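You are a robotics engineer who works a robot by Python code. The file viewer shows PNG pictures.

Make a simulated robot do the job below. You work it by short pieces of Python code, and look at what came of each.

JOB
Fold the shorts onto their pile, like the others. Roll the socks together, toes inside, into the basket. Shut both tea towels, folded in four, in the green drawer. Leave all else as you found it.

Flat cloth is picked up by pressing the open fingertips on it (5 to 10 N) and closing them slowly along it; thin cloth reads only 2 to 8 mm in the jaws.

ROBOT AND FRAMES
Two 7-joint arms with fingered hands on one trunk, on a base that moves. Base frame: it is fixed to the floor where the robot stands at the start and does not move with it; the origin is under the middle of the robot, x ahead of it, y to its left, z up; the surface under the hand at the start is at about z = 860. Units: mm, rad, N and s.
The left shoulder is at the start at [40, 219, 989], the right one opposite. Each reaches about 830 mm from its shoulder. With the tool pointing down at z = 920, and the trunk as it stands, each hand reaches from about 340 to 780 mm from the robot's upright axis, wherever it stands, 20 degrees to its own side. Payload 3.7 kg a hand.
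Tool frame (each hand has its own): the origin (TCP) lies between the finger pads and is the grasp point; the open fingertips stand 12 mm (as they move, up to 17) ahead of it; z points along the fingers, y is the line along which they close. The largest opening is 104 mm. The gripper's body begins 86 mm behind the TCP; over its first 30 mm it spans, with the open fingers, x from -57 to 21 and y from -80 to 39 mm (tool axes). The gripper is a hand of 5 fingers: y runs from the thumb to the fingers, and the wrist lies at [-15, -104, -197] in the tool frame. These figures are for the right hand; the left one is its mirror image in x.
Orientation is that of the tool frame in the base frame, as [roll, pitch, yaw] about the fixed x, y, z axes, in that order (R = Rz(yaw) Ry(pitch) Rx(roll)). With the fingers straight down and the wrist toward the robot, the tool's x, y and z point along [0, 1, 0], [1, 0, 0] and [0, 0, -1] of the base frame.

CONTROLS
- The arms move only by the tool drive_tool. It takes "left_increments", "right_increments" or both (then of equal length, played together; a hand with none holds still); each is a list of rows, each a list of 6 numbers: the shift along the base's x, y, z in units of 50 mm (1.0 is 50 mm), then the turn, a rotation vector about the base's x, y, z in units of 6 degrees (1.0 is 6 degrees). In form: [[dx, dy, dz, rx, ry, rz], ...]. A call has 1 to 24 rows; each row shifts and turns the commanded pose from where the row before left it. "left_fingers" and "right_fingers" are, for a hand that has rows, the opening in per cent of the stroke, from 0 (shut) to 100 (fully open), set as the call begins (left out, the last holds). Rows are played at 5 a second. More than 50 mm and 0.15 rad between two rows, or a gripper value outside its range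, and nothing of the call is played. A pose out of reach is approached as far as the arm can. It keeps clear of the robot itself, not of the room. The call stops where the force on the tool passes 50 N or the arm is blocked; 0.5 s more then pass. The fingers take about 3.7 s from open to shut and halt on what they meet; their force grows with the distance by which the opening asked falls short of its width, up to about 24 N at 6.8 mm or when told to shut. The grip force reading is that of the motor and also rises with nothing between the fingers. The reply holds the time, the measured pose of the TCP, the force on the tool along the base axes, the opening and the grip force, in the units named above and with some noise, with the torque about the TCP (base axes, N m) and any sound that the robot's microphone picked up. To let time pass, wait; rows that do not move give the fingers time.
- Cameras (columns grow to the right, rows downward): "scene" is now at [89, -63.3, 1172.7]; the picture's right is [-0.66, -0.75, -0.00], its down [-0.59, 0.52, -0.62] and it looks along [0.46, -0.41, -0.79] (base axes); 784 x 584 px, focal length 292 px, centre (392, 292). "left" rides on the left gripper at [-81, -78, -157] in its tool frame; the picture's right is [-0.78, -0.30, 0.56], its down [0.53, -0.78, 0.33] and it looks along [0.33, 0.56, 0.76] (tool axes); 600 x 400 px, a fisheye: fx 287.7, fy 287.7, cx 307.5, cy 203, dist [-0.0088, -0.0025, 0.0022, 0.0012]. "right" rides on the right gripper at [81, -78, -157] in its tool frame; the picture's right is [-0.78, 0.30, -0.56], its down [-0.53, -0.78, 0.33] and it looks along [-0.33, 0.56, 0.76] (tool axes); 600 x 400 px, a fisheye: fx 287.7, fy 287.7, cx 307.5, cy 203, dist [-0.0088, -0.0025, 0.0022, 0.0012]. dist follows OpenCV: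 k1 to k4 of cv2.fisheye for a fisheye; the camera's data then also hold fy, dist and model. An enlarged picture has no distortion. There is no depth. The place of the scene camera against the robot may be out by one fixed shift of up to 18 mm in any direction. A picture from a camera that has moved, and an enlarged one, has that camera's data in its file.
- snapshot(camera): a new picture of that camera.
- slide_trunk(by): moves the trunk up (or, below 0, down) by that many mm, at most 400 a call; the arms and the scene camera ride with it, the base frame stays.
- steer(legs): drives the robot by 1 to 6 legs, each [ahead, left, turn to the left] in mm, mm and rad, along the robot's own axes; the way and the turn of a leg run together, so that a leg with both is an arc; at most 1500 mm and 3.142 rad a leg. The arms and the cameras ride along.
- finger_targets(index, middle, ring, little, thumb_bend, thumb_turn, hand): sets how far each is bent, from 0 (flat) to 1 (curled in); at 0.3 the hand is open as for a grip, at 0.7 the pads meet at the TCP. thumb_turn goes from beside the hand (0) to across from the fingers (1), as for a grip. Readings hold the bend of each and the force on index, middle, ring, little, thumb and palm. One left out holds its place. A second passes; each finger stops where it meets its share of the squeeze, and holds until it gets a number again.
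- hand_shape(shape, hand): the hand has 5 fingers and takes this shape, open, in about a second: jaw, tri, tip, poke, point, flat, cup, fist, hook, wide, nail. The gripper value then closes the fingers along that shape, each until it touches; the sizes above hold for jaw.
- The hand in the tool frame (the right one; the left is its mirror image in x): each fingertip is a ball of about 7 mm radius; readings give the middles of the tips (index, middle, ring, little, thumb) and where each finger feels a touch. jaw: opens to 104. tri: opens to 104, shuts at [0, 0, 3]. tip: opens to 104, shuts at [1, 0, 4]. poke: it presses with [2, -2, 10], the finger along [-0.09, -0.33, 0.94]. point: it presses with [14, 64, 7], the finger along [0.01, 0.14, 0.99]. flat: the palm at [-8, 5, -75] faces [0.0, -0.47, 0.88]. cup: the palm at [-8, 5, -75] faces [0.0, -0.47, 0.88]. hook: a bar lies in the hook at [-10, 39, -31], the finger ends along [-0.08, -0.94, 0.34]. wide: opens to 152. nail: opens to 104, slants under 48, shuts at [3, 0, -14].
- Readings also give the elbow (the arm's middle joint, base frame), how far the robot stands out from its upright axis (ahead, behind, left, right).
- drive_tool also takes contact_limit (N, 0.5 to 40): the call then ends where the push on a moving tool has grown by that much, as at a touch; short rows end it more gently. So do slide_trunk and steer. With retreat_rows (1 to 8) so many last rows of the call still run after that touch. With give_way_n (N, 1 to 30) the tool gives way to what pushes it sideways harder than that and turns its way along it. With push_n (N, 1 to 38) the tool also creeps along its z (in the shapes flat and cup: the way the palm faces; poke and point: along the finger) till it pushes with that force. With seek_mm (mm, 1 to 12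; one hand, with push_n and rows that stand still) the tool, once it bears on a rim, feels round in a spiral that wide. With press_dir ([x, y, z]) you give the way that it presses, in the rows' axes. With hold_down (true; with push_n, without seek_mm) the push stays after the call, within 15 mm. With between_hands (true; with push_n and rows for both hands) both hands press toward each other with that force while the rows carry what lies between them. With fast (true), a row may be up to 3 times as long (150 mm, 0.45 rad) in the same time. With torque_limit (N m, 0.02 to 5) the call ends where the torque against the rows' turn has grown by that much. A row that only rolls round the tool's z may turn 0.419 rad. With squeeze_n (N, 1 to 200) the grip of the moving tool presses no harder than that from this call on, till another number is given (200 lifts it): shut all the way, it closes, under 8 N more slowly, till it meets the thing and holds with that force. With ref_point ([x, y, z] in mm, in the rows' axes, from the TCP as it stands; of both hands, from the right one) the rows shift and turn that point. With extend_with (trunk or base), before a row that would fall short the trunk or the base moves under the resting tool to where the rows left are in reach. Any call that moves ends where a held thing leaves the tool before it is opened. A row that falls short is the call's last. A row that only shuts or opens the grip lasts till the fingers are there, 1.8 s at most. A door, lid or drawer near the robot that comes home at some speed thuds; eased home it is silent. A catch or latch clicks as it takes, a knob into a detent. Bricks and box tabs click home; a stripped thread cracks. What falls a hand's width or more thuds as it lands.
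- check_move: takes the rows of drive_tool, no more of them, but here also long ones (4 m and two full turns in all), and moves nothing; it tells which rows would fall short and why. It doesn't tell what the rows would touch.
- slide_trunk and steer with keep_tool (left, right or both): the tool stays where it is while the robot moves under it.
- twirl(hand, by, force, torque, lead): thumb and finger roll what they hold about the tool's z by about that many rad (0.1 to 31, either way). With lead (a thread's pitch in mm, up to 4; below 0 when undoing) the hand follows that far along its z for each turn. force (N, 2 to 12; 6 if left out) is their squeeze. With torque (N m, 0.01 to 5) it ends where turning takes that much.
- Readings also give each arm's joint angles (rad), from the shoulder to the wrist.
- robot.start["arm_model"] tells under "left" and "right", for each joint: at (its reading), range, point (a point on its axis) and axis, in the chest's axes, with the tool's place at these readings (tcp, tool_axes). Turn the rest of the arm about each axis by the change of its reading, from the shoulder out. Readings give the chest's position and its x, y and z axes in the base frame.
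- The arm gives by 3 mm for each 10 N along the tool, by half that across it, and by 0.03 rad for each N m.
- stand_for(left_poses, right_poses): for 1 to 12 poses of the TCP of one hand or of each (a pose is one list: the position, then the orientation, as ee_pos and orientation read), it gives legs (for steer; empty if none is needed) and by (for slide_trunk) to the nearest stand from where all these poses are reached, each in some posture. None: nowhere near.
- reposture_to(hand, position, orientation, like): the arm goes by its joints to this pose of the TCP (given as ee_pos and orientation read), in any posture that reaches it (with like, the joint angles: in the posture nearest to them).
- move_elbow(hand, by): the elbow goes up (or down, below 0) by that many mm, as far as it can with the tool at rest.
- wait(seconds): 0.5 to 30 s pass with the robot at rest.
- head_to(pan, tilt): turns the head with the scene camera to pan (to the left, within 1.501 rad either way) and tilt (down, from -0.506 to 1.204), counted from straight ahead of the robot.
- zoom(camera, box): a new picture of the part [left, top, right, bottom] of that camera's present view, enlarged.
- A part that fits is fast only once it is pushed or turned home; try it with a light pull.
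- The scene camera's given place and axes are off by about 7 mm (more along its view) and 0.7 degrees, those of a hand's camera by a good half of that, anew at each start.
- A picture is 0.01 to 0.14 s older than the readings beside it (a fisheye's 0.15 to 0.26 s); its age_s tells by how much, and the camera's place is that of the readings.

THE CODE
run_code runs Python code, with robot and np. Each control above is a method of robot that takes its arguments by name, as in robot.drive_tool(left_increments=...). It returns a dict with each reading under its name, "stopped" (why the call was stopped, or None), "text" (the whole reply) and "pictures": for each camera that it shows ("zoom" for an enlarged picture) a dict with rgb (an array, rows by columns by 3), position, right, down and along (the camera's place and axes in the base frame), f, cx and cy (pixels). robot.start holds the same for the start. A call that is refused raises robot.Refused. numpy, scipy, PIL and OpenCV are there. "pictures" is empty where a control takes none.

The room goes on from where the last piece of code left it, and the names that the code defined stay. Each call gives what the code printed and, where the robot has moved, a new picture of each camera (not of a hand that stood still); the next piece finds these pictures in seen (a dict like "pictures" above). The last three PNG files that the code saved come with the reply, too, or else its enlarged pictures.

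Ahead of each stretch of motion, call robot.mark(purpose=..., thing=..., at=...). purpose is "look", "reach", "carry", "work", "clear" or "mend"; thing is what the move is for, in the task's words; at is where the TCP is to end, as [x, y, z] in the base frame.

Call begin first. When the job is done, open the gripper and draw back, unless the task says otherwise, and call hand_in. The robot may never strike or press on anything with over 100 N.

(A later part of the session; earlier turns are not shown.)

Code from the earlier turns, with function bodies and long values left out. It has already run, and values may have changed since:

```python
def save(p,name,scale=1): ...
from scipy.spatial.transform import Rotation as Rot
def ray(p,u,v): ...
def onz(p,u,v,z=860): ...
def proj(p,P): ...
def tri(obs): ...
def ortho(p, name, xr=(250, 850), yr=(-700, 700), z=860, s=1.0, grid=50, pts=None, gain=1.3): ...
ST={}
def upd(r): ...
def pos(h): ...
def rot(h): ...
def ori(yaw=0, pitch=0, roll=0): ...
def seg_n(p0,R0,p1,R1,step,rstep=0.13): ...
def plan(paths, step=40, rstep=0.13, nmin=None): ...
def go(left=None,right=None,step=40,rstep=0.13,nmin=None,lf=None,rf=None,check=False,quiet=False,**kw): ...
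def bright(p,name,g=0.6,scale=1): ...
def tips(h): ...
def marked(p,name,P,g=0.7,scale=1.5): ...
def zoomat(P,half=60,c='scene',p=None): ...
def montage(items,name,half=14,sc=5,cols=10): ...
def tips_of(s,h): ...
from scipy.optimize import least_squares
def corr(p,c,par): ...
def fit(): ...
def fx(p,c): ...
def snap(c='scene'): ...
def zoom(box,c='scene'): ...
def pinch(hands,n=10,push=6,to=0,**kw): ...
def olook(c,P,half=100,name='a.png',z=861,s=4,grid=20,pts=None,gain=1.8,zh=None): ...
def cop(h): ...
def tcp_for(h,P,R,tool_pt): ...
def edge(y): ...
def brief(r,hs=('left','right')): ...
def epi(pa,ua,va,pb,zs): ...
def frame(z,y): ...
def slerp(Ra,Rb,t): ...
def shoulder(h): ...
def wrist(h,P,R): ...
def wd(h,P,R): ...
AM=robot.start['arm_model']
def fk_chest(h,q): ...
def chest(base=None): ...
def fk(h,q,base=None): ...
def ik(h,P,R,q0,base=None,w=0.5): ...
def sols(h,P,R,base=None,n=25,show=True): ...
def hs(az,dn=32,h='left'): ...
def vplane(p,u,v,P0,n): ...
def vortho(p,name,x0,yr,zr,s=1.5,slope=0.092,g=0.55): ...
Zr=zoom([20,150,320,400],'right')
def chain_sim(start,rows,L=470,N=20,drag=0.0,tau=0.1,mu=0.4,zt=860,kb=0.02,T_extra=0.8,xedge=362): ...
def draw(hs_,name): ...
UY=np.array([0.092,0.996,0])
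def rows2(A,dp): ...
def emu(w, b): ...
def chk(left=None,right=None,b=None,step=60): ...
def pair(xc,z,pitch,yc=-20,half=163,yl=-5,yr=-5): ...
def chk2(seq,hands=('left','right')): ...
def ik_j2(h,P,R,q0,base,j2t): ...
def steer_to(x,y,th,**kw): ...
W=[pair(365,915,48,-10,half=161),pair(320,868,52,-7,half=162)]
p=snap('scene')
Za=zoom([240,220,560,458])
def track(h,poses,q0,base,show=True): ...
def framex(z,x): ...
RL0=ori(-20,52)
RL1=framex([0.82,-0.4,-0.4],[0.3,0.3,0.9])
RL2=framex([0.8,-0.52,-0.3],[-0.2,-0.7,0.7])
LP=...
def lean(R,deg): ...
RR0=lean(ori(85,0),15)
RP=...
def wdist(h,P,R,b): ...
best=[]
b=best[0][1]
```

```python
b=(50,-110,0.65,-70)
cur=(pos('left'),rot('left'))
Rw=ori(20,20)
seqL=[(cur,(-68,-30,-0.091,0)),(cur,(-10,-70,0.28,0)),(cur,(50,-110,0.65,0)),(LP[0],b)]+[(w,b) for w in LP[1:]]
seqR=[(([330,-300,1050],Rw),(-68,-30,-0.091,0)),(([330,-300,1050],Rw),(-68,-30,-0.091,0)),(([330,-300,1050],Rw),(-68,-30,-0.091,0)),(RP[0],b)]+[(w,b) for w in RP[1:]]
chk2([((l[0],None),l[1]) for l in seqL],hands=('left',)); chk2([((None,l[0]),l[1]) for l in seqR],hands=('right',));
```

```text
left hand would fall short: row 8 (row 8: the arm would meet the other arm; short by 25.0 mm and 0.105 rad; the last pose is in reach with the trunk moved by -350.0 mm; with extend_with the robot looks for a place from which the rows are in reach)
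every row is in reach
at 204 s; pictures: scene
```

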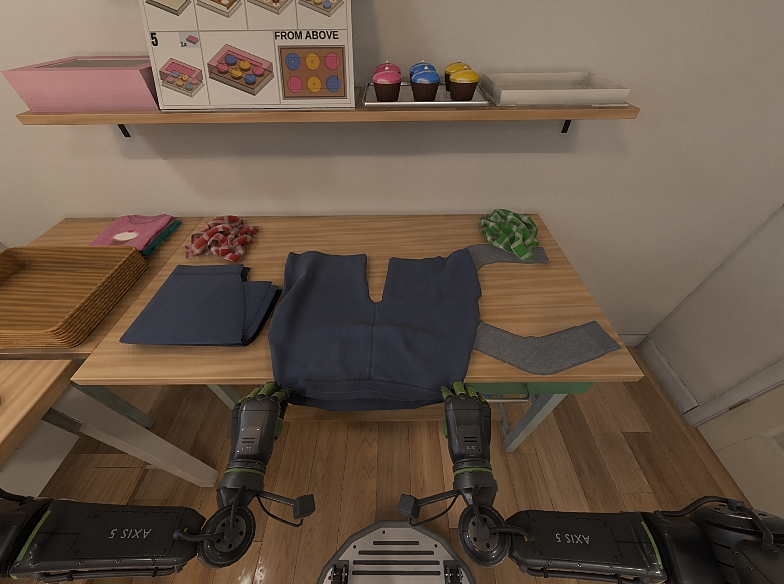

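```python
robot.mark(purpose='clear',thing='the shorts (right waist corner)',at=[330,-300,1060])
p0=pos('right'); R0r=rot('right')
r=go(right=[(p0,R0r),(p0+[-45,-15,0],R0r)],step=15,nmin=[5,3],rf=60,quiet=True)
r=go(right=[([270,-235,960],ori(5,35)),([340,-290,1070],Rw)],step=40,rf=90)
robot.mark(purpose='reach',thing='the shorts (left leg near the hem)',at=[720,160,872])
r=steer_to(50,-110,0.65,keep_tool='left'); brief(r)
r=upd(robot.slide_trunk(by=-70,keep_tool='left')); brief(r); print(ST['left_joint angles'],ST['right_joint angles'])
r=upd(robot.head_to(pan=-0.45,tilt=0.75))
```

```text
t 208.4 stopped: None
  right [268.3, -224.5, 938.7] y [0.78 0.04 0.63] z [ 0.63  0.03 -0.78] F [-0.1, -0.3, -0.1] w 93.5 gf 0.0 ff [0.1, 0.0, 0.0, 0.1, 0.0, 0.0] elb [4.9, -531.2, 1084.8]
  >> right hand out of reach, approached as far as the arm can: row 3 (row 3: joint 4 at its end (1 is at the shoulder); short by 24.0 mm and 0.07 rad)
base [48.1, -109.7, 0.649] None
t 215.0 stopped: None
  left [334.1, 155.7, 868.0] y [ 0.62 -0.05  0.78] z [ 0.78 -0.06 -0.62] F [0.9, -0.6, 1.4] w 0.0 gf 23.7 ff [0.1, 0.0, 0.1, 0.1, 0.0, 0.0] elb [-47.0, 369.0, 1073.0]
  right [428.2, -24.4, 938.2] y [0.54 0.56 0.63] z [ 0.44  0.45 -0.78] F [0.5, -0.2, 0.1] w 93.5 gf 0.0 ff [0.0, 0.1, 0.0, 0.1, 0.0, 0.0] elb [441.9, -427.9, 1083.9]
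t 217.6 stopped: the force on the tool passed its limit at 55 N (the readings are from after the stop); the commanded pose is now the measured one
  left [331.5, 155.8, 868.8] y [ 0.62 -0.05  0.79] z [ 0.78 -0.06 -0.62] F [0.7, 0.2, 1.3] w 0.0 gf 23.7 ff [0.0, 0.0, 0.0, 0.0, 0.1, 0.0] elb [-62.1, 382.0, 1039.0]
  right [434.6, -24.7, 899.6] y [0.53 0.55 0.64] z [ 0.47  0.44 -0.77] F [2.4, 0.9, 37.6] w 86.7 gf 0.1 ff [0.1, 0.0, 0.0, 0.0, 0.1, 0.0] elb [444.9, -429.2, 1030.0]
  >> stops so far: 1, the hardest at 55 N
[0.963, 0.909, -1.946, 2.171, -1.203, -0.867, 2.094] [0.552, 1.112, -1.543, 2.557, -0.777, -1.347, 1.597]
at 219 s; hardest force stop 55 N; pictures: scene, right
```

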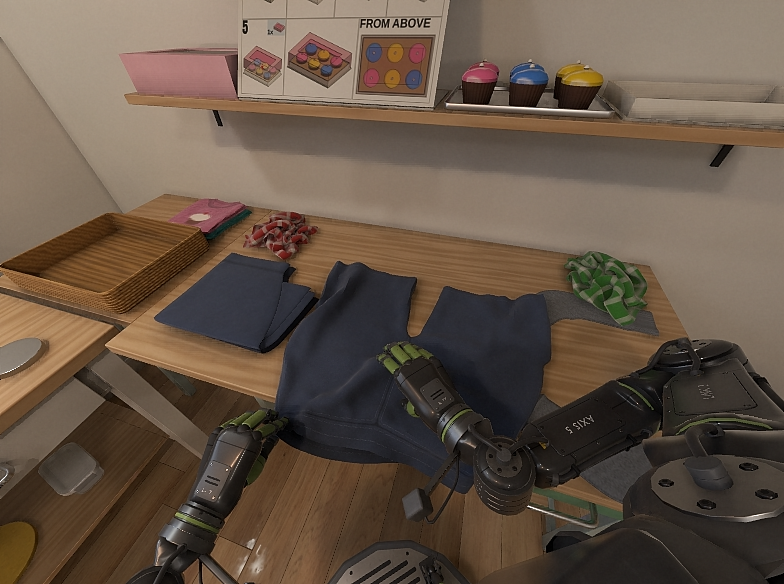

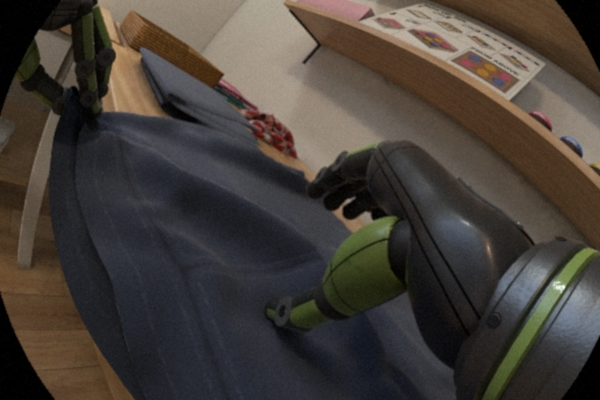

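```python
_go=go
class Short(Exception): pass
def go(left=None,right=None,soft=False,**kw):
    if kw.get('check'): return _go(left=left,right=right,**kw)
    paths={h:(v if isinstance(v,list) else [v]) for h,v in (('left',left),('right',right)) if v is not None}
    rows=plan(paths,kw.get('step',40),kw.get('rstep',0.13),kw.get('nmin'))
    if len(next(iter(rows.values())))>24: rows=plan(paths,step=4000,rstep=6)
    c=robot.check_move(**{h+'_increments':rows[h] for h in rows})
    if 'every row is in reach' not in c['text'] and not soft:
        raise Short('not moved: '+' | '.join(l for l in c['text'].split('\n') if 'fingertips' not in l))
    r=_go(left=left,right=right,**kw)
    if 'out of reach' in r['text'] or (r['stopped'] and 'as much as was asked' not in r['text']):
        if kw.get('quiet'): brief(r)
        if not soft: raise Short(str(r['stopped']))
    return r
print(ST['chest position'])
robot.mark(purpose='mend',thing='the right hand, off the shorts',at=[450,-15,950])
r=go(right=[(pos('right')+[12,8,30],None)],step=15,soft=True)
robot.mark(purpose='reach',thing='the shorts (left leg near the hem)',at=[715,150,872])
r=go(right=[([590,60,985],ori(65,20)),([705,145,955],RR0)],step=35,rf=95)
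print(ST['right_joint angles'])
Zr=zoomat([715,160,870],110,'right'); bright(Zr,'b.png',g=0.5)
p=snap('scene'); Za=zoomat([650,150,870],90,p=p); bright(Za,'a.png',g=0.5,scale=1.2)
```

```text
[47.3, -108.9, 1164.2]
t 219.8 stopped: None
  right [430.5, -24.4, 895.9] y [0.53 0.55 0.64] z [ 0.46  0.45 -0.77] F [4.1, -0.1, 15.4] w 80.1 gf 0.1 ff [0.1, 0.1, 0.0, 0.0, 0.1, 0.0] elb [444.1, -429.9, 1027.9]
  >> right hand out of reach, approached as far as the arm can: row 1 (row 1: joint 4 at its end (1 is at the shoulder); short by 11.0 mm and 0.0 rad)
  >> stops so far: 1, the hardest at 55 N
Traceback (most recent call last):
  File "code82", line 21, in <module>
    r=go(right=[([590,60,985],ori(65,20)),([705,145,955],RR0)],step=35,rf=95)
  File "code82", line 11, in go
    raise Short('not moved: '+' | '.join(l for l in c['text'].split('\n') if 'fingertips' not in l))
Short: not moved: right hand would fall short: row 1, 2, 3, 4, 5, 6, 7, 8, 9, 10, 11 (row 1: joint 4 at its end (1 is at the shoulder); short by 34.0 mm and 0.087 rad; another posture of the arm reaches the last pose; with extend_with the robot looks for a place from which the rows are in reach)
at 220 s; pictures: scene, right
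```

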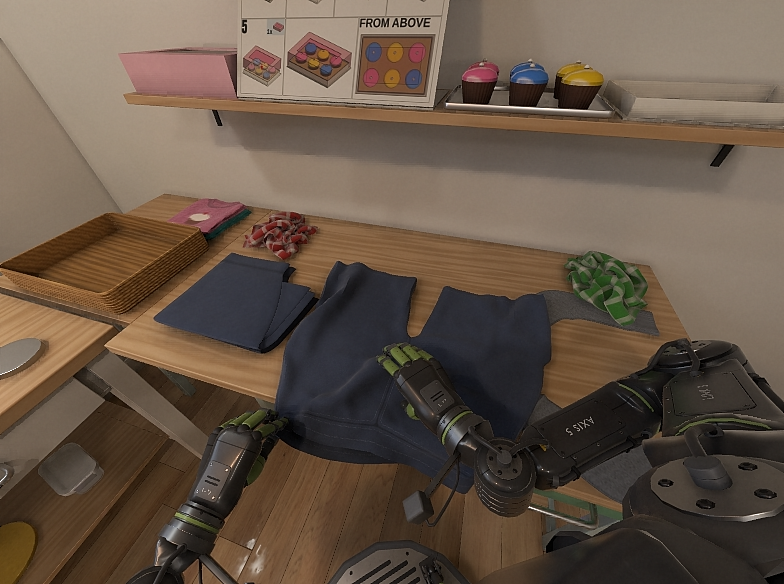

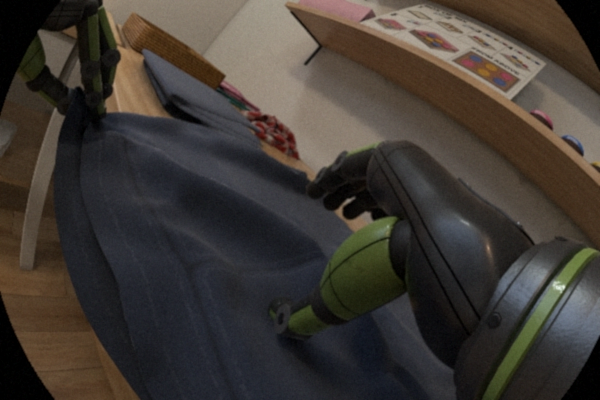

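```python
robot.mark(purpose='mend',thing='the right hand, off the shorts',at=[430,-24,925])
r=upd(robot.slide_trunk(by=28,keep_tool='left')); brief(r); print(ST['right_joint angles'],ST['chest position'])
path=[(pos('right')+[45,50,5],ori(48,28)),([600,75,975],ori(65,15)),([705,145,955],RR0)]
go(right=path,check=True);
```

```text
t 221.2 stopped: None
  left [333.4, 155.9, 868.5] y [ 0.62 -0.05  0.78] z [ 0.78 -0.06 -0.62] F [0.2, -0.1, 1.3] w 0.0 gf 23.8 ff [0.0, 0.1, 0.0, 0.0, 0.0, 0.0] elb [-57.8, 376.0, 1054.9]
  right [429.6, -24.3, 916.0] y [0.54 0.55 0.64] z [ 0.46  0.45 -0.77] F [0.5, 0.0, 0.0] w 84.3 gf 0.0 ff [0.1, 0.0, 0.0, 0.0, 0.0, 0.1] elb [442.2, -429.0, 1052.0]
  >> stops so far: 1, the hardest at 55 N
[0.522, 1.098, -1.56, 2.534, -0.824, -1.339, 1.62] [49.2, -108.9, 1192.1]
n 10 right hand would fall short: row 1, 2, 3, 4, 5, 6 (row 1: joint 4 at its end (1 is at the shoulder); short by 34.0 mm and 0.105 rad; another posture of the arm reaches the last pose; with extend_with the robot looks for a place from which the rows are in reach)
right fingertips at the last pose, as now bent (base frame): [[704.0, 196.0, 950.0], [720.0, 194.0, 954.0], [736.0, 193.0, 961.0], [746.0, 193.0, 982.0], [701.0, 95.0, 953.0]]
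at 221 s; pictures: scene, right
```

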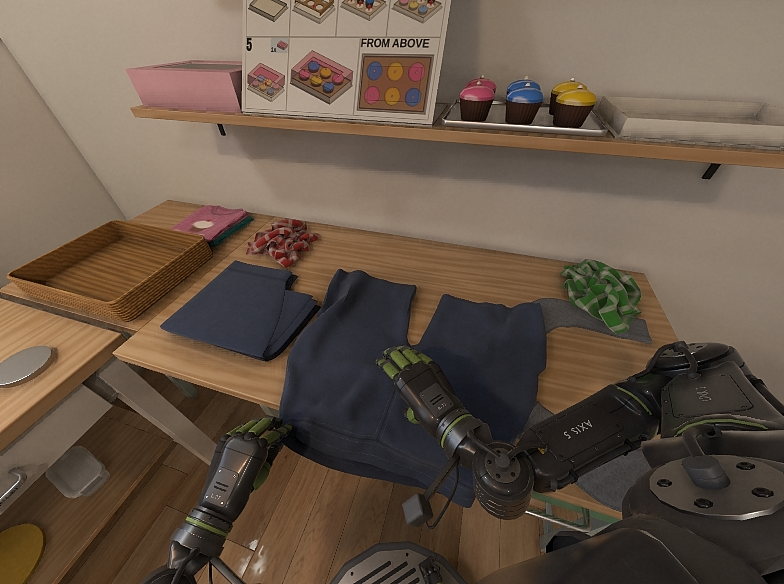

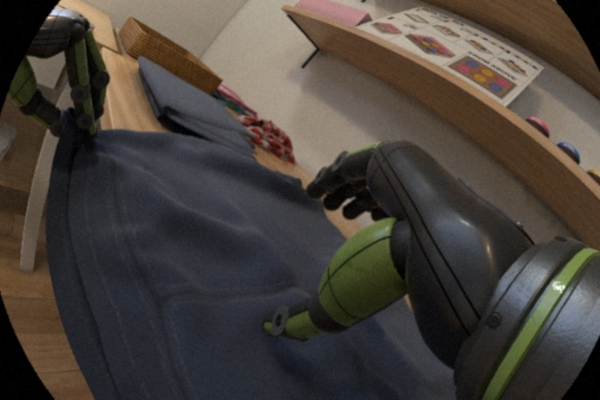

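```python
path=[(pos('right')+[60,60,18],rot('right')),([610,95,975],ori(65,18)),([705,145,955],RR0)]
robot.mark(purpose='reach',thing='the shorts (left leg near the hem)',at=[715,150,872])
r=go(right=path,step=35,rf=95)
print(ST['right_joint angles'])
Zr=zoomat([715,160,870],110,'right'); bright(Zr,'b.png',g=0.5)
p=snap('scene'); Za=zoomat([650,150,870],90,p=p); bright(Za,'a.png',g=0.5,scale=1.2)
```

```text
Traceback (most recent call last):
  File "code84", line 4, in <module>
    r=go(right=path,step=35,rf=95)
  File "code82", line 11, in go
    raise Short('not moved: '+' | '.join(l for l in c['text'].split('\n') if 'fingertips' not in l))
Short: not moved: right hand would fall short: row 1, 2, 3, 4, 5, 6, 7, 8 (row 1: joint 4 at its end (1 is at the shoulder); short by 29.0 mm and 0.0 rad; another posture of the arm reaches the last pose; with extend_with the robot looks for a place from which the rows are in reach)
at 221 s; pictures: scene
```

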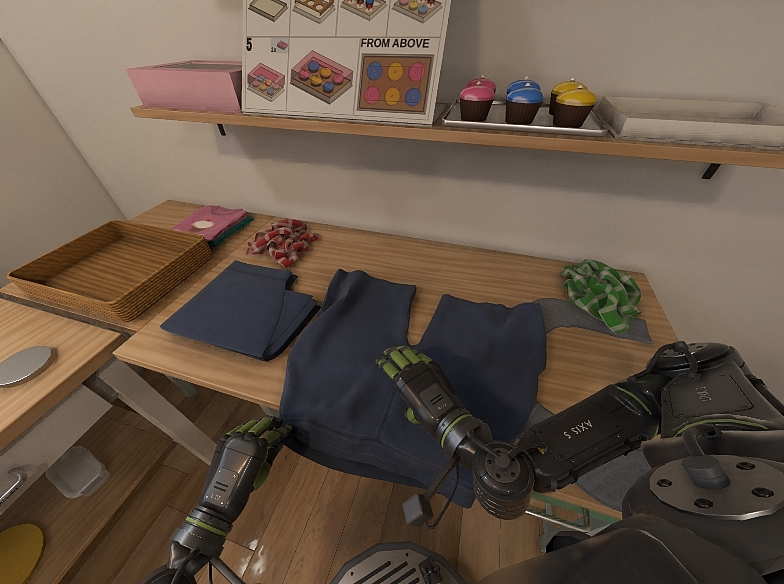

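```python
print(ST['right_joint angles'])
for d in [(0,0,0),(5,5,0),(10,10,-3),(20,20,0),(40,0,0),(0,40,0),(60,60,-5),(150,150,30)]:
    c=robot.check_move(right_increments=[[d[0]/50,d[1]/50,d[2]/50,0,0,0]]); print(d,c['text'].split('\n')[0][:230])
```

```text
[0.522, 1.098, -1.56, 2.534, -0.824, -1.339, 1.62]
(0, 0, 0) every row is in reach
(5, 5, 0) right hand would fall short: row 1 (row 1: joint 4 at its end (1 is at the shoulder); short by 7.0 mm and 0.0 rad; the last pose is in reach with the trunk moved by -400.0 mm; with extend_with the robot looks for a place from whic
(10, 10, -3) every row is in reach
(20, 20, 0) every row is in reach
(40, 0, 0) right hand would fall short: row 1 (row 1: joint 4 at its end (1 is at the shoulder); short by 40.0 mm and 0.0 rad; another posture of the arm reaches the last pose; with extend_with the robot looks for a place from which the rows
(0, 40, 0) right hand would fall short: row 1 (row 1: joint 4 at its end (1 is at the shoulder); short by 40.0 mm and 0.0 rad; another posture of the arm reaches the last pose; with extend_with the robot looks for a place from which the rows
(60, 60, -5) every row is in reach
(150, 150, 30) right hand would fall short: row 1 (row 1: joint 4 at its end (1 is at the shoulder); short by 214.0 mm and 0.0 rad; another posture of the arm reaches the last pose; with extend_with the robot looks for a place from which the row
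at 222 s; pictures: scene
```

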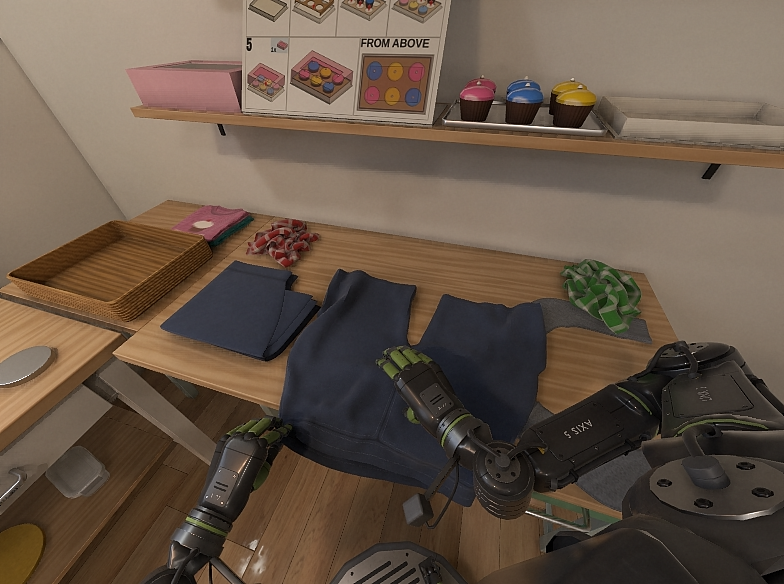

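```python
path=[(pos('right')+[20,20,0],rot('right')),(pos('right')+[70,65,22],rot('right')),([610,95,975],ori(65,18)),([705,145,955],RR0)]
r=go(right=path,step=35,rf=95)
print(ST['right_joint angles'])
Zr=zoomat([715,160,870],110,'right'); bright(Zr,'b.png',g=0.5)
p=snap('scene'); Za=zoomat([650,150,870],90,p=p); bright(Za,'a.png',g=0.5,scale=1.2)
```

```text
t 225.3 stopped: None
  right [705.5, 145.5, 954.7] y [ 0.09  1.   -0.01] z [ 0.25 -0.03 -0.97] F [0.0, 0.0, -0.1] w 97.7 gf 0.1 ff [0.1, 0.0, 0.0, 0.0, 0.0, 0.0] elb [527.0, -216.1, 1179.0]
  >> stops so far: 1, the hardest at 55 N
[1.529, 0.572, -1.634, 1.094, 1.56, -0.798, -0.391]
at 225 s; pictures: scene, right, b.png, a.png
```

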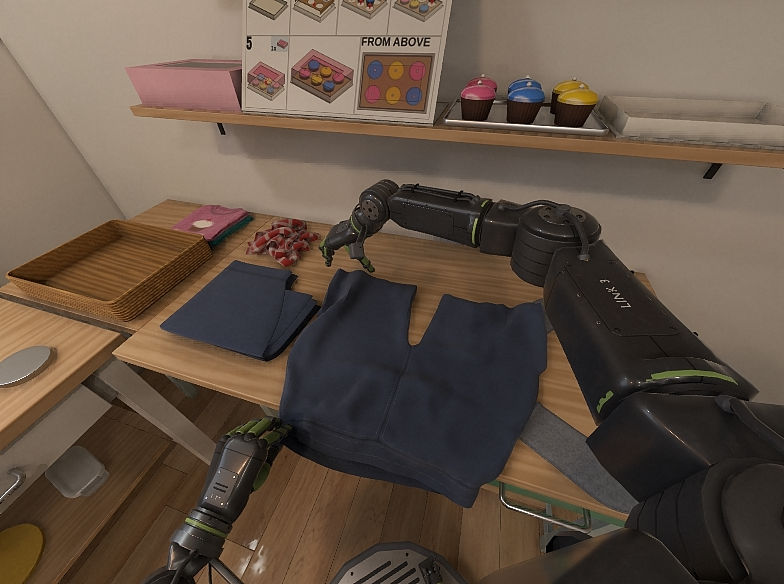

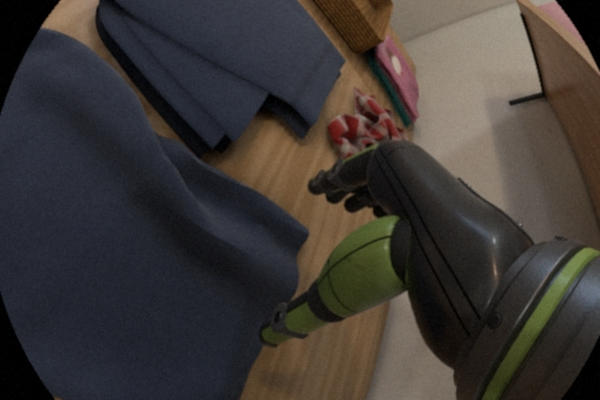

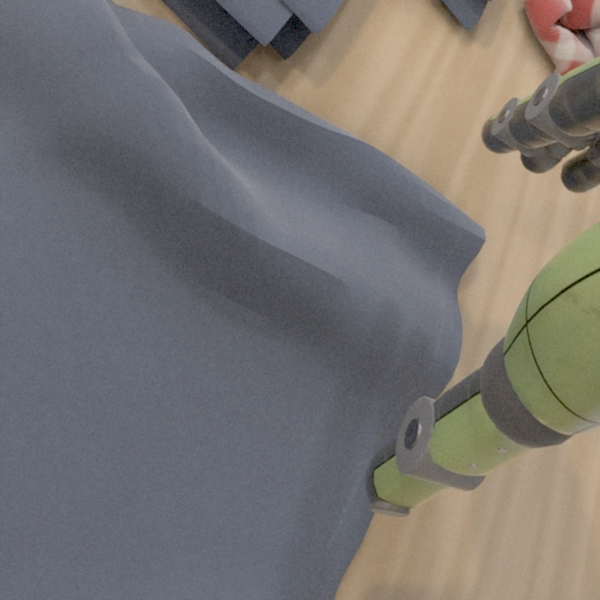

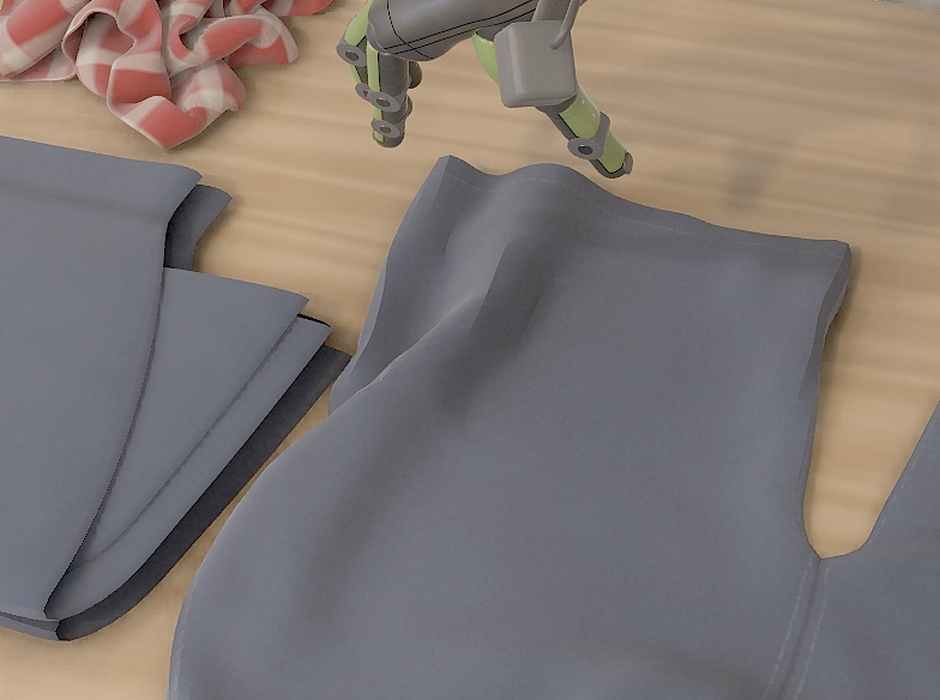

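```python
print('hem corner',tri([(Za,447/1.2,156/1.2),(Zr,484,235)]))
print('valley',tri([(Za,497/1.2,176/1.2),(Zr,458,290)]))
print('ridge hem',tri([(Za,548/1.2,164/1.2),(Zr,461,340)]))
print('ridge mid',tri([(Za,478/1.2,297/1.2),(Zr,218,152)]))
ortho([snap('right'),Zr],'a.png',xr=(560,860),yr=(20,300),s=3,z=872,gain=2.2,grid=20,pts=tips('right'));
```

```text
hem corner (array([765.3, 197.8, 891.5]), array([0.3, 0.3]))
valley (array([774.2, 175.2, 874.3]), array([0.1, 0.1]))
ridge hem (array([770.3, 146.8, 889.8]), array([2.7, 2.7]))
ridge mid (array([630.2, 138.8, 930.5]), array([7., 7.]))
at 225 s; pictures: a.png
```

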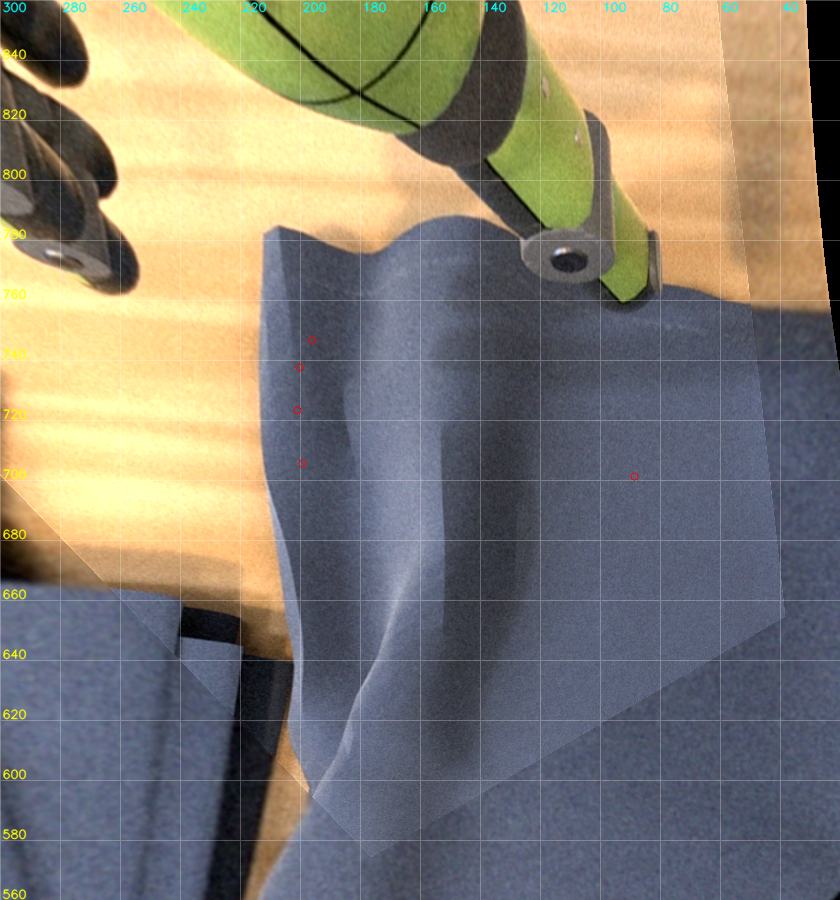

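```python
RR0=lean(ori(87,0),8)
G=np.array([736,199,872.])
robot.mark(purpose='reach',thing='the shorts (left leg near the hem)',at=G.tolist())
r=go(right=[(G+[-3,0,50],RR0)],step=20,rf=46,nmin=7,quiet=True)
r=go(right=[(G,RR0)],step=12,contact_limit=3)
print(tips('right').round())
Zr=zoomat(pos('right'),80,'right'); marked(Zr,'b.png',[pos('right')],g=0.5,scale=1)
Za=zoomat([730,195,880],45); marked(Za,'a.png',[pos('right')],g=0.5,scale=1)
```

```text
Traceback (most recent call last):
  File "code88", line 5, in <module>
    r=go(right=[(G+[-3,0,50],RR0)],step=20,rf=46,nmin=7,quiet=True)
  File "code82", line 11, in go
    raise Short('not moved: '+' | '.join(l for l in c['text'].split('\n') if 'fingertips' not in l))
Short: not moved: right hand would fall short: row 7 (row 7: the arm is stretched; short by 6.0 mm and 0.017 rad; no clear posture reaches the last pose from here; it does with the base 100.0 mm ahead and 0.0 to the left; it does with the tool turned by [0.349, -0.384, 0.052] rad about the base axes; with extend_with the robot looks for a place from which the rows are in reach)
at 225 s; pictures: scene
```

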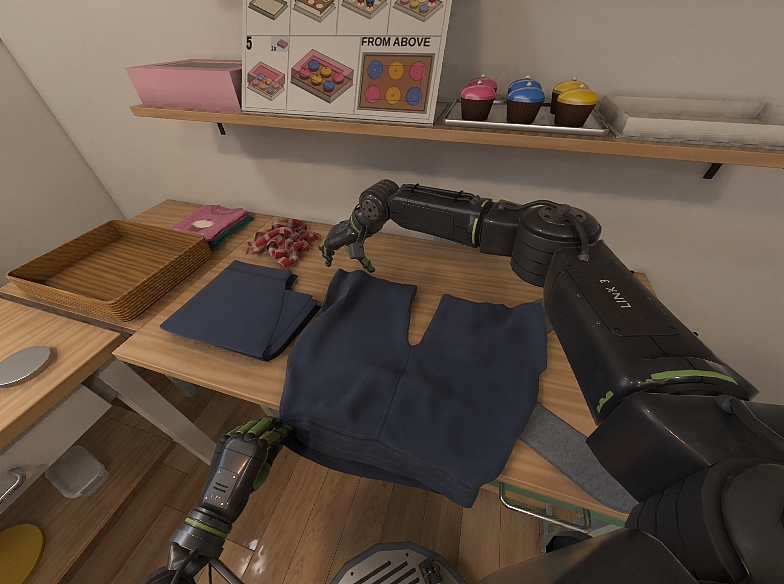

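```python
G=np.array([730,199,872.])
for yw,ln in [(87,8),(80,15),(75,18),(72,20)]: print(yw,ln,wd('right',G,lean(ori(yw,0),ln)))
RR0=lean(ori(76,0),18)
LP=[(np.array([335,105,985.]),slerp(rot('left'),RL1,0.6)),(np.array([322,-8,1025.]),RL1),(np.array([312,-120,985.]),slerp(RL1,RL2,0.6)),(np.array([305,-172,890.]),RL2)]
RP=[(np.array([722,125,1010.]),lean(ori(76,8),22)),(np.array([705,-55,1085.]),lean(ori(72,15),25)),(np.array([690,-225,1010.]),lean(ori(65,25),25)),(np.array([684,-305,895.]),lean(ori(62,30),25))]
cur=(pos('left'),rot('left'))
chk([cur,cur]+LP,[(G+[0,0,50],RR0),(G,RR0)]+RP);
```

```text
87 8 623
80 15 597
75 18 585
72 20 578
None every row is in reach
at 225 s; pictures: scene
```

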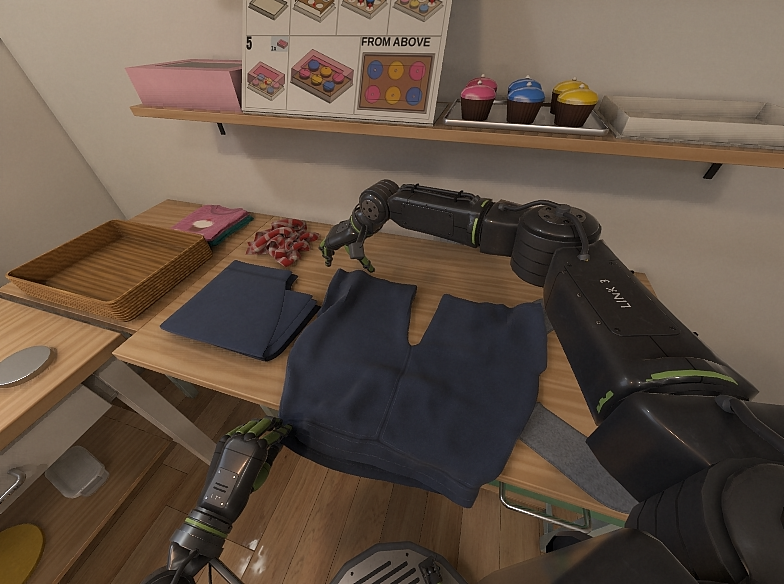

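```python
robot.mark(purpose='reach',thing='the shorts (left leg near the hem)',at=G.tolist())
r=go(right=[(G+[-3,0,45],RR0)],step=20,rf=46,nmin=7,quiet=True)
r=go(right=[(G,RR0)],step=12,contact_limit=3)
print(tips('right').round())
Zr=zoomat(pos('right'),80,'right'); marked(Zr,'b.png',[pos('right')],g=0.5,scale=1)
Za=zoomat([730,195,880],45); marked(Za,'a.png',[pos('right')],g=0.5,scale=1)
```

```text
t 230.0 stopped: None
  right [729.8, 199.4, 872.0] y [0.23 0.97 0.05] z [ 0.31 -0.02 -0.95] F [0.0, -0.1, 0.9] w 48.2 gf 0.0 ff [0.1, 0.1, 0.0, 0.0, 0.1, 0.0] elb [501.9, -144.0, 1126.1]
  >> stops so far: 1, the hardest at 55 N
[[733. 231. 868.]
 [748. 226. 874.]
 [763. 224. 882.]
 [772. 222. 898.]
 [723. 168. 868.]]
at 230 s; pictures: scene, right, b.png, a.png
```

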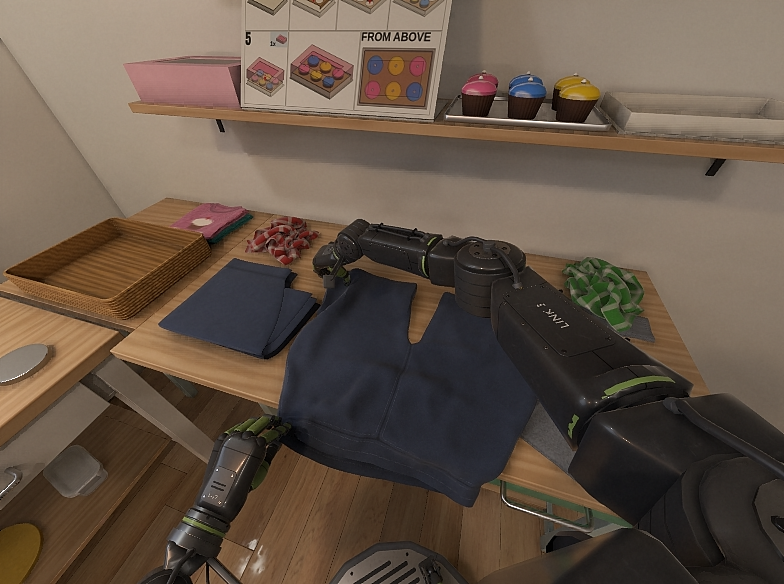

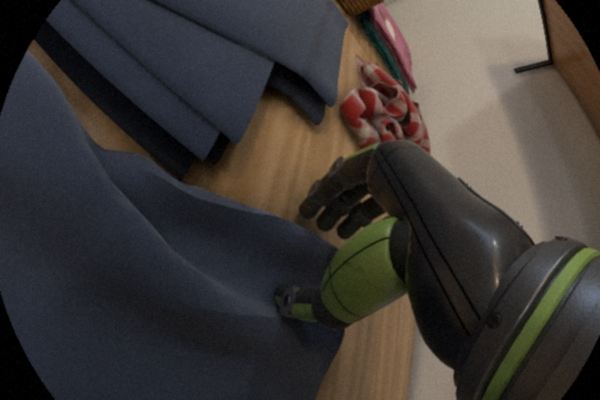

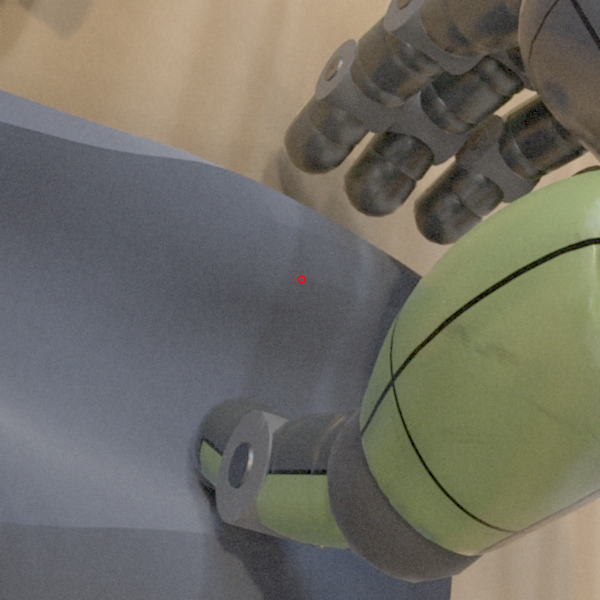

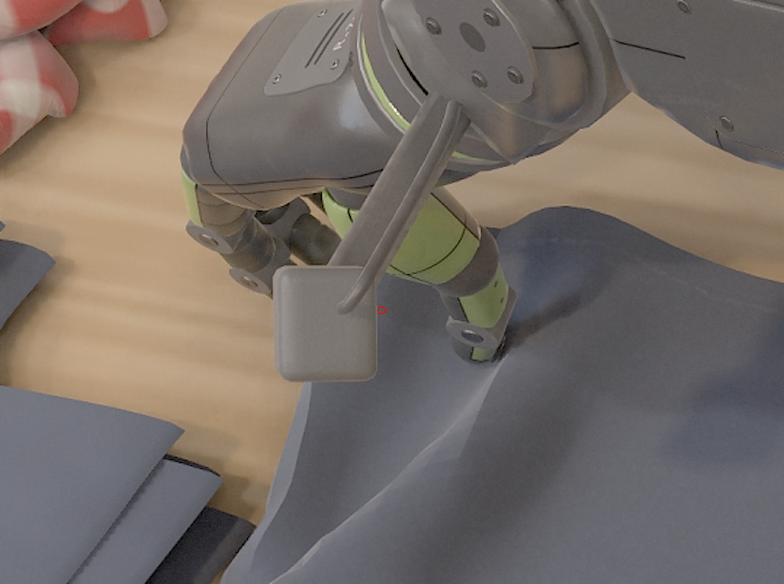

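```python
r=pinch(['right'],n=10,push=None)
print(ST['right_fingertips'],ST['right_bend'])
Zr=zoomat(pos('right'),80,'right'); bright(Zr,'b.png',g=0.5)
```

```text
t 234.6 stopped: None
  right [730.2, 198.2, 872.8] y [0.23 0.97 0.05] z [ 0.31 -0.02 -0.95] F [0.6, -0.5, 2.3] w 0.0 gf 24.2 ff [0.1, 0.1, 0.1, 0.1, 0.0, 0.0] elb [503.1, -145.0, 1125.8]
  >> left_mean force: [0.25, -0.37, 1.18]
  >> right_mean force: [0.2, -0.32, 1.51]
  >> stops so far: 1, the hardest at 55 N
[[6.3, 4.6, 4.2], [-10.9, 4.8, 5.0], [-27.7, 0.3, 1.2], [-42.3, 1.3, -10.8], [1.2, -6.8, 3.9]] [0.69, 0.7, 0.72, 0.72, 0.7, 1.0]
at 235 s; pictures: scene, right, b.png
```

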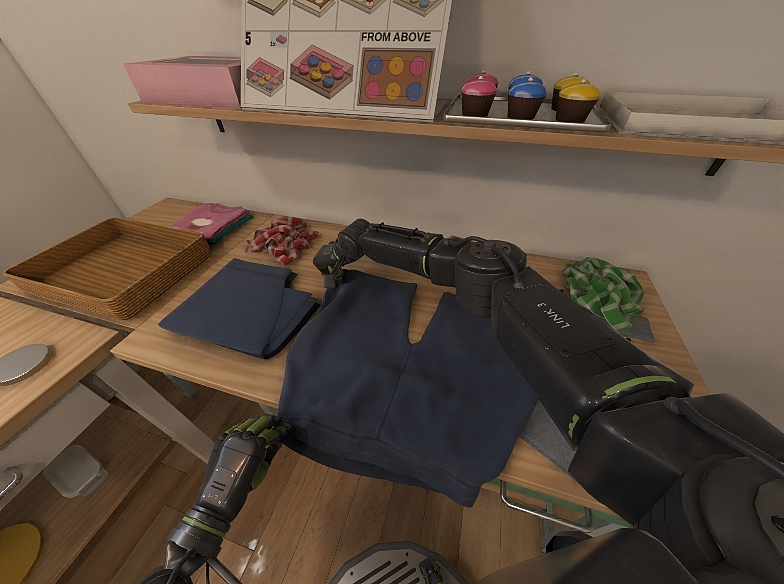

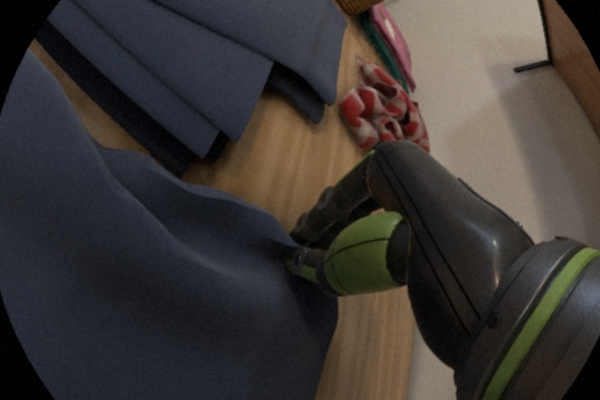

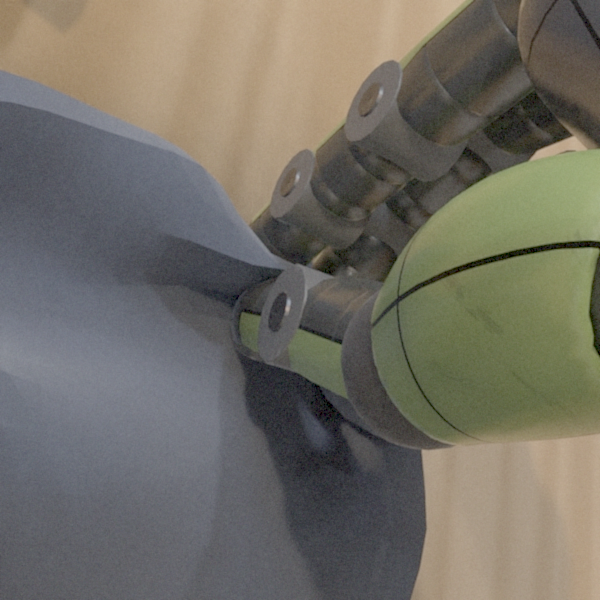

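```python
LP=[(np.array([335,135,935.]),slerp(rot('left'),RL1,0.3)),(np.array([330,75,995.]),slerp(rot('left'),RL1,0.7)),(np.array([320,-8,1015.]),RL1)]
RP=[(np.array([730,185,975.]),lean(ori(76,4),20)),(np.array([720,85,1075.]),lean(ori(74,10),24)),(np.array([706,-52,1112.]),lean(ori(72,15),25))]
robot.mark(purpose='work',thing='the shorts (fold leg on leg)',at=[684,-320,890])
r=go(left=LP,right=RP,step=28,rstep=0.12)
print(ST['left_joint angles'],ST['right_joint angles'])
bright(snap('scene'),'a.png',scale=1.5)
```

```text
t 239.0 stopped: None
  left [321.1, -8.0, 1014.4] y [-0.25 -0.89  0.38] z [ 0.82 -0.4  -0.4 ] F [-0.3, 0.0, 0.9] w 0.0 gf 23.8 ff [0.0, 0.0, 0.0, 0.0, 0.1, 0.0] elb [31.1, 396.1, 1161.9]
  right [705.6, -52.7, 1111.8] y [0.17 0.93 0.33] z [ 0.48  0.21 -0.85] F [-0.1, 0.0, -0.6] w 0.0 gf 24.4 ff [0.0, 0.0, 0.1, 0.1, 0.0, 0.0] elb [466.0, -449.9, 1202.0]
  >> stops so far: 1, the hardest at 55 N
[1.51, 0.712, -2.0, 2.323, -1.965, -0.211, 2.178] [1.756, 1.349, -1.562, 1.838, 1.443, -0.695, -0.241]
at 239 s; pictures: scene, right, left, a.png
```

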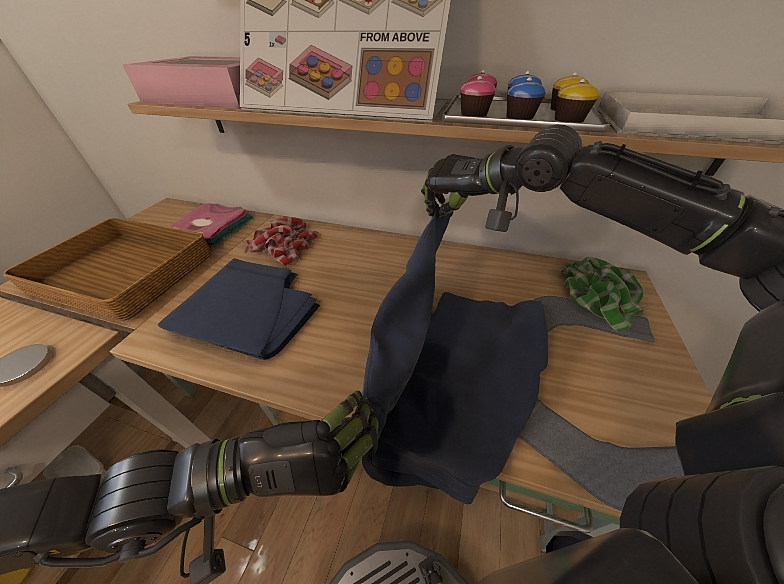

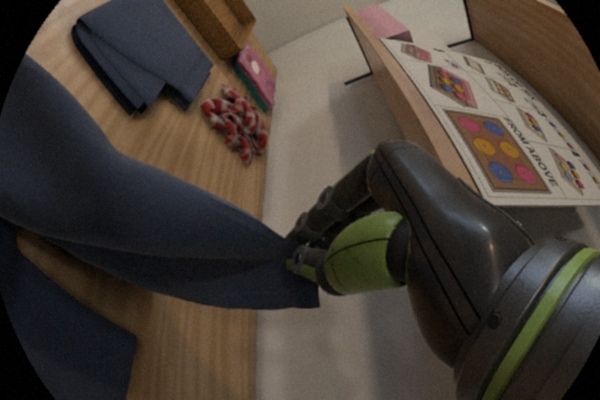

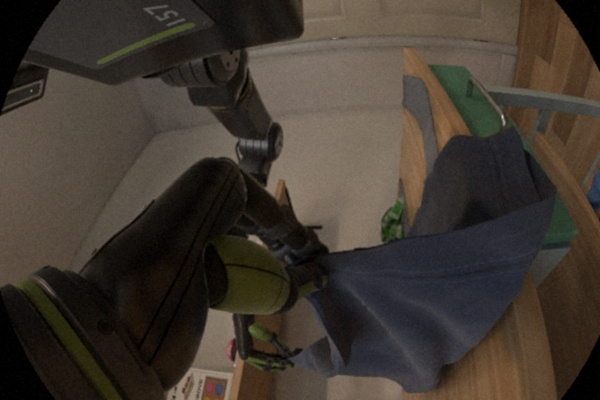

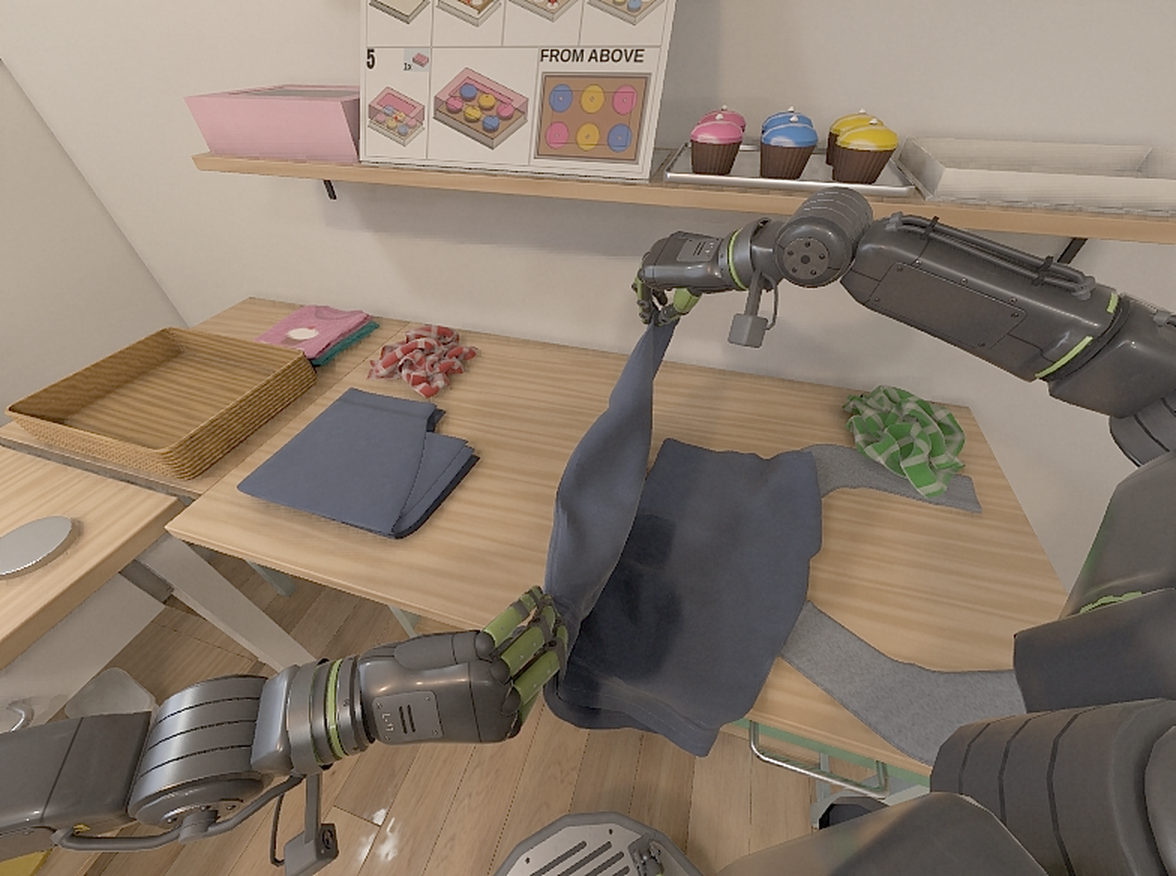

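```python
LP=[(np.array([314,-90,995.]),slerp(RL1,RL2,0.4)),(np.array([308,-150,945.]),slerp(RL1,RL2,0.8)),(np.array([304,-168,905.]),RL2)]
RP=[(np.array([698,-185,1075.]),lean(ori(68,22),25)),(np.array([692,-280,990.]),lean(ori(64,28),25)),(np.array([690,-312,920.]),lean(ori(62,32),25))]
r=go(left=LP,right=RP,step=24,rstep=0.12)
print(ST['left_joint angles'],ST['right_joint angles'])
p=snap('scene'); Za=zoomat([530,-180,870],170,p=p); bright(Za,'b.png',g=0.5,scale=1.3)
ortho([p,Za],'a.png',xr=(240,850),yr=(-450,100),s=1.6,z=868,gain=1.9);
```

```text
t 244.2 stopped: None
  left [303.6, -168.3, 905.4] y [-0.57 -0.5  -0.66] z [ 0.8  -0.52 -0.3 ] F [-0.4, -0.3, 1.4] w 0.0 gf 23.6 ff [0.1, 0.0, 0.0, 0.0, 0.1, 0.0] elb [178.9, 270.0, 1062.0]
  right [689.8, -312.1, 920.2] y [0.15 0.77 0.62] z [ 0.59  0.43 -0.68] F [0.0, 0.1, -0.1] w 0.0 gf 24.2 ff [0.0, 0.0, 0.0, 0.0, 0.0, 0.0] elb [278.9, -526.0, 1025.1]
  >> stops so far: 1, the hardest at 55 N
[1.192, 0.072, -1.878, 2.211, -2.506, 0.747, 1.688] [2.471, 2.26, -2.409, 1.573, 2.423, -0.763, -1.876]
at 244 s; pictures: scene, right, left, b.png, a.png
```

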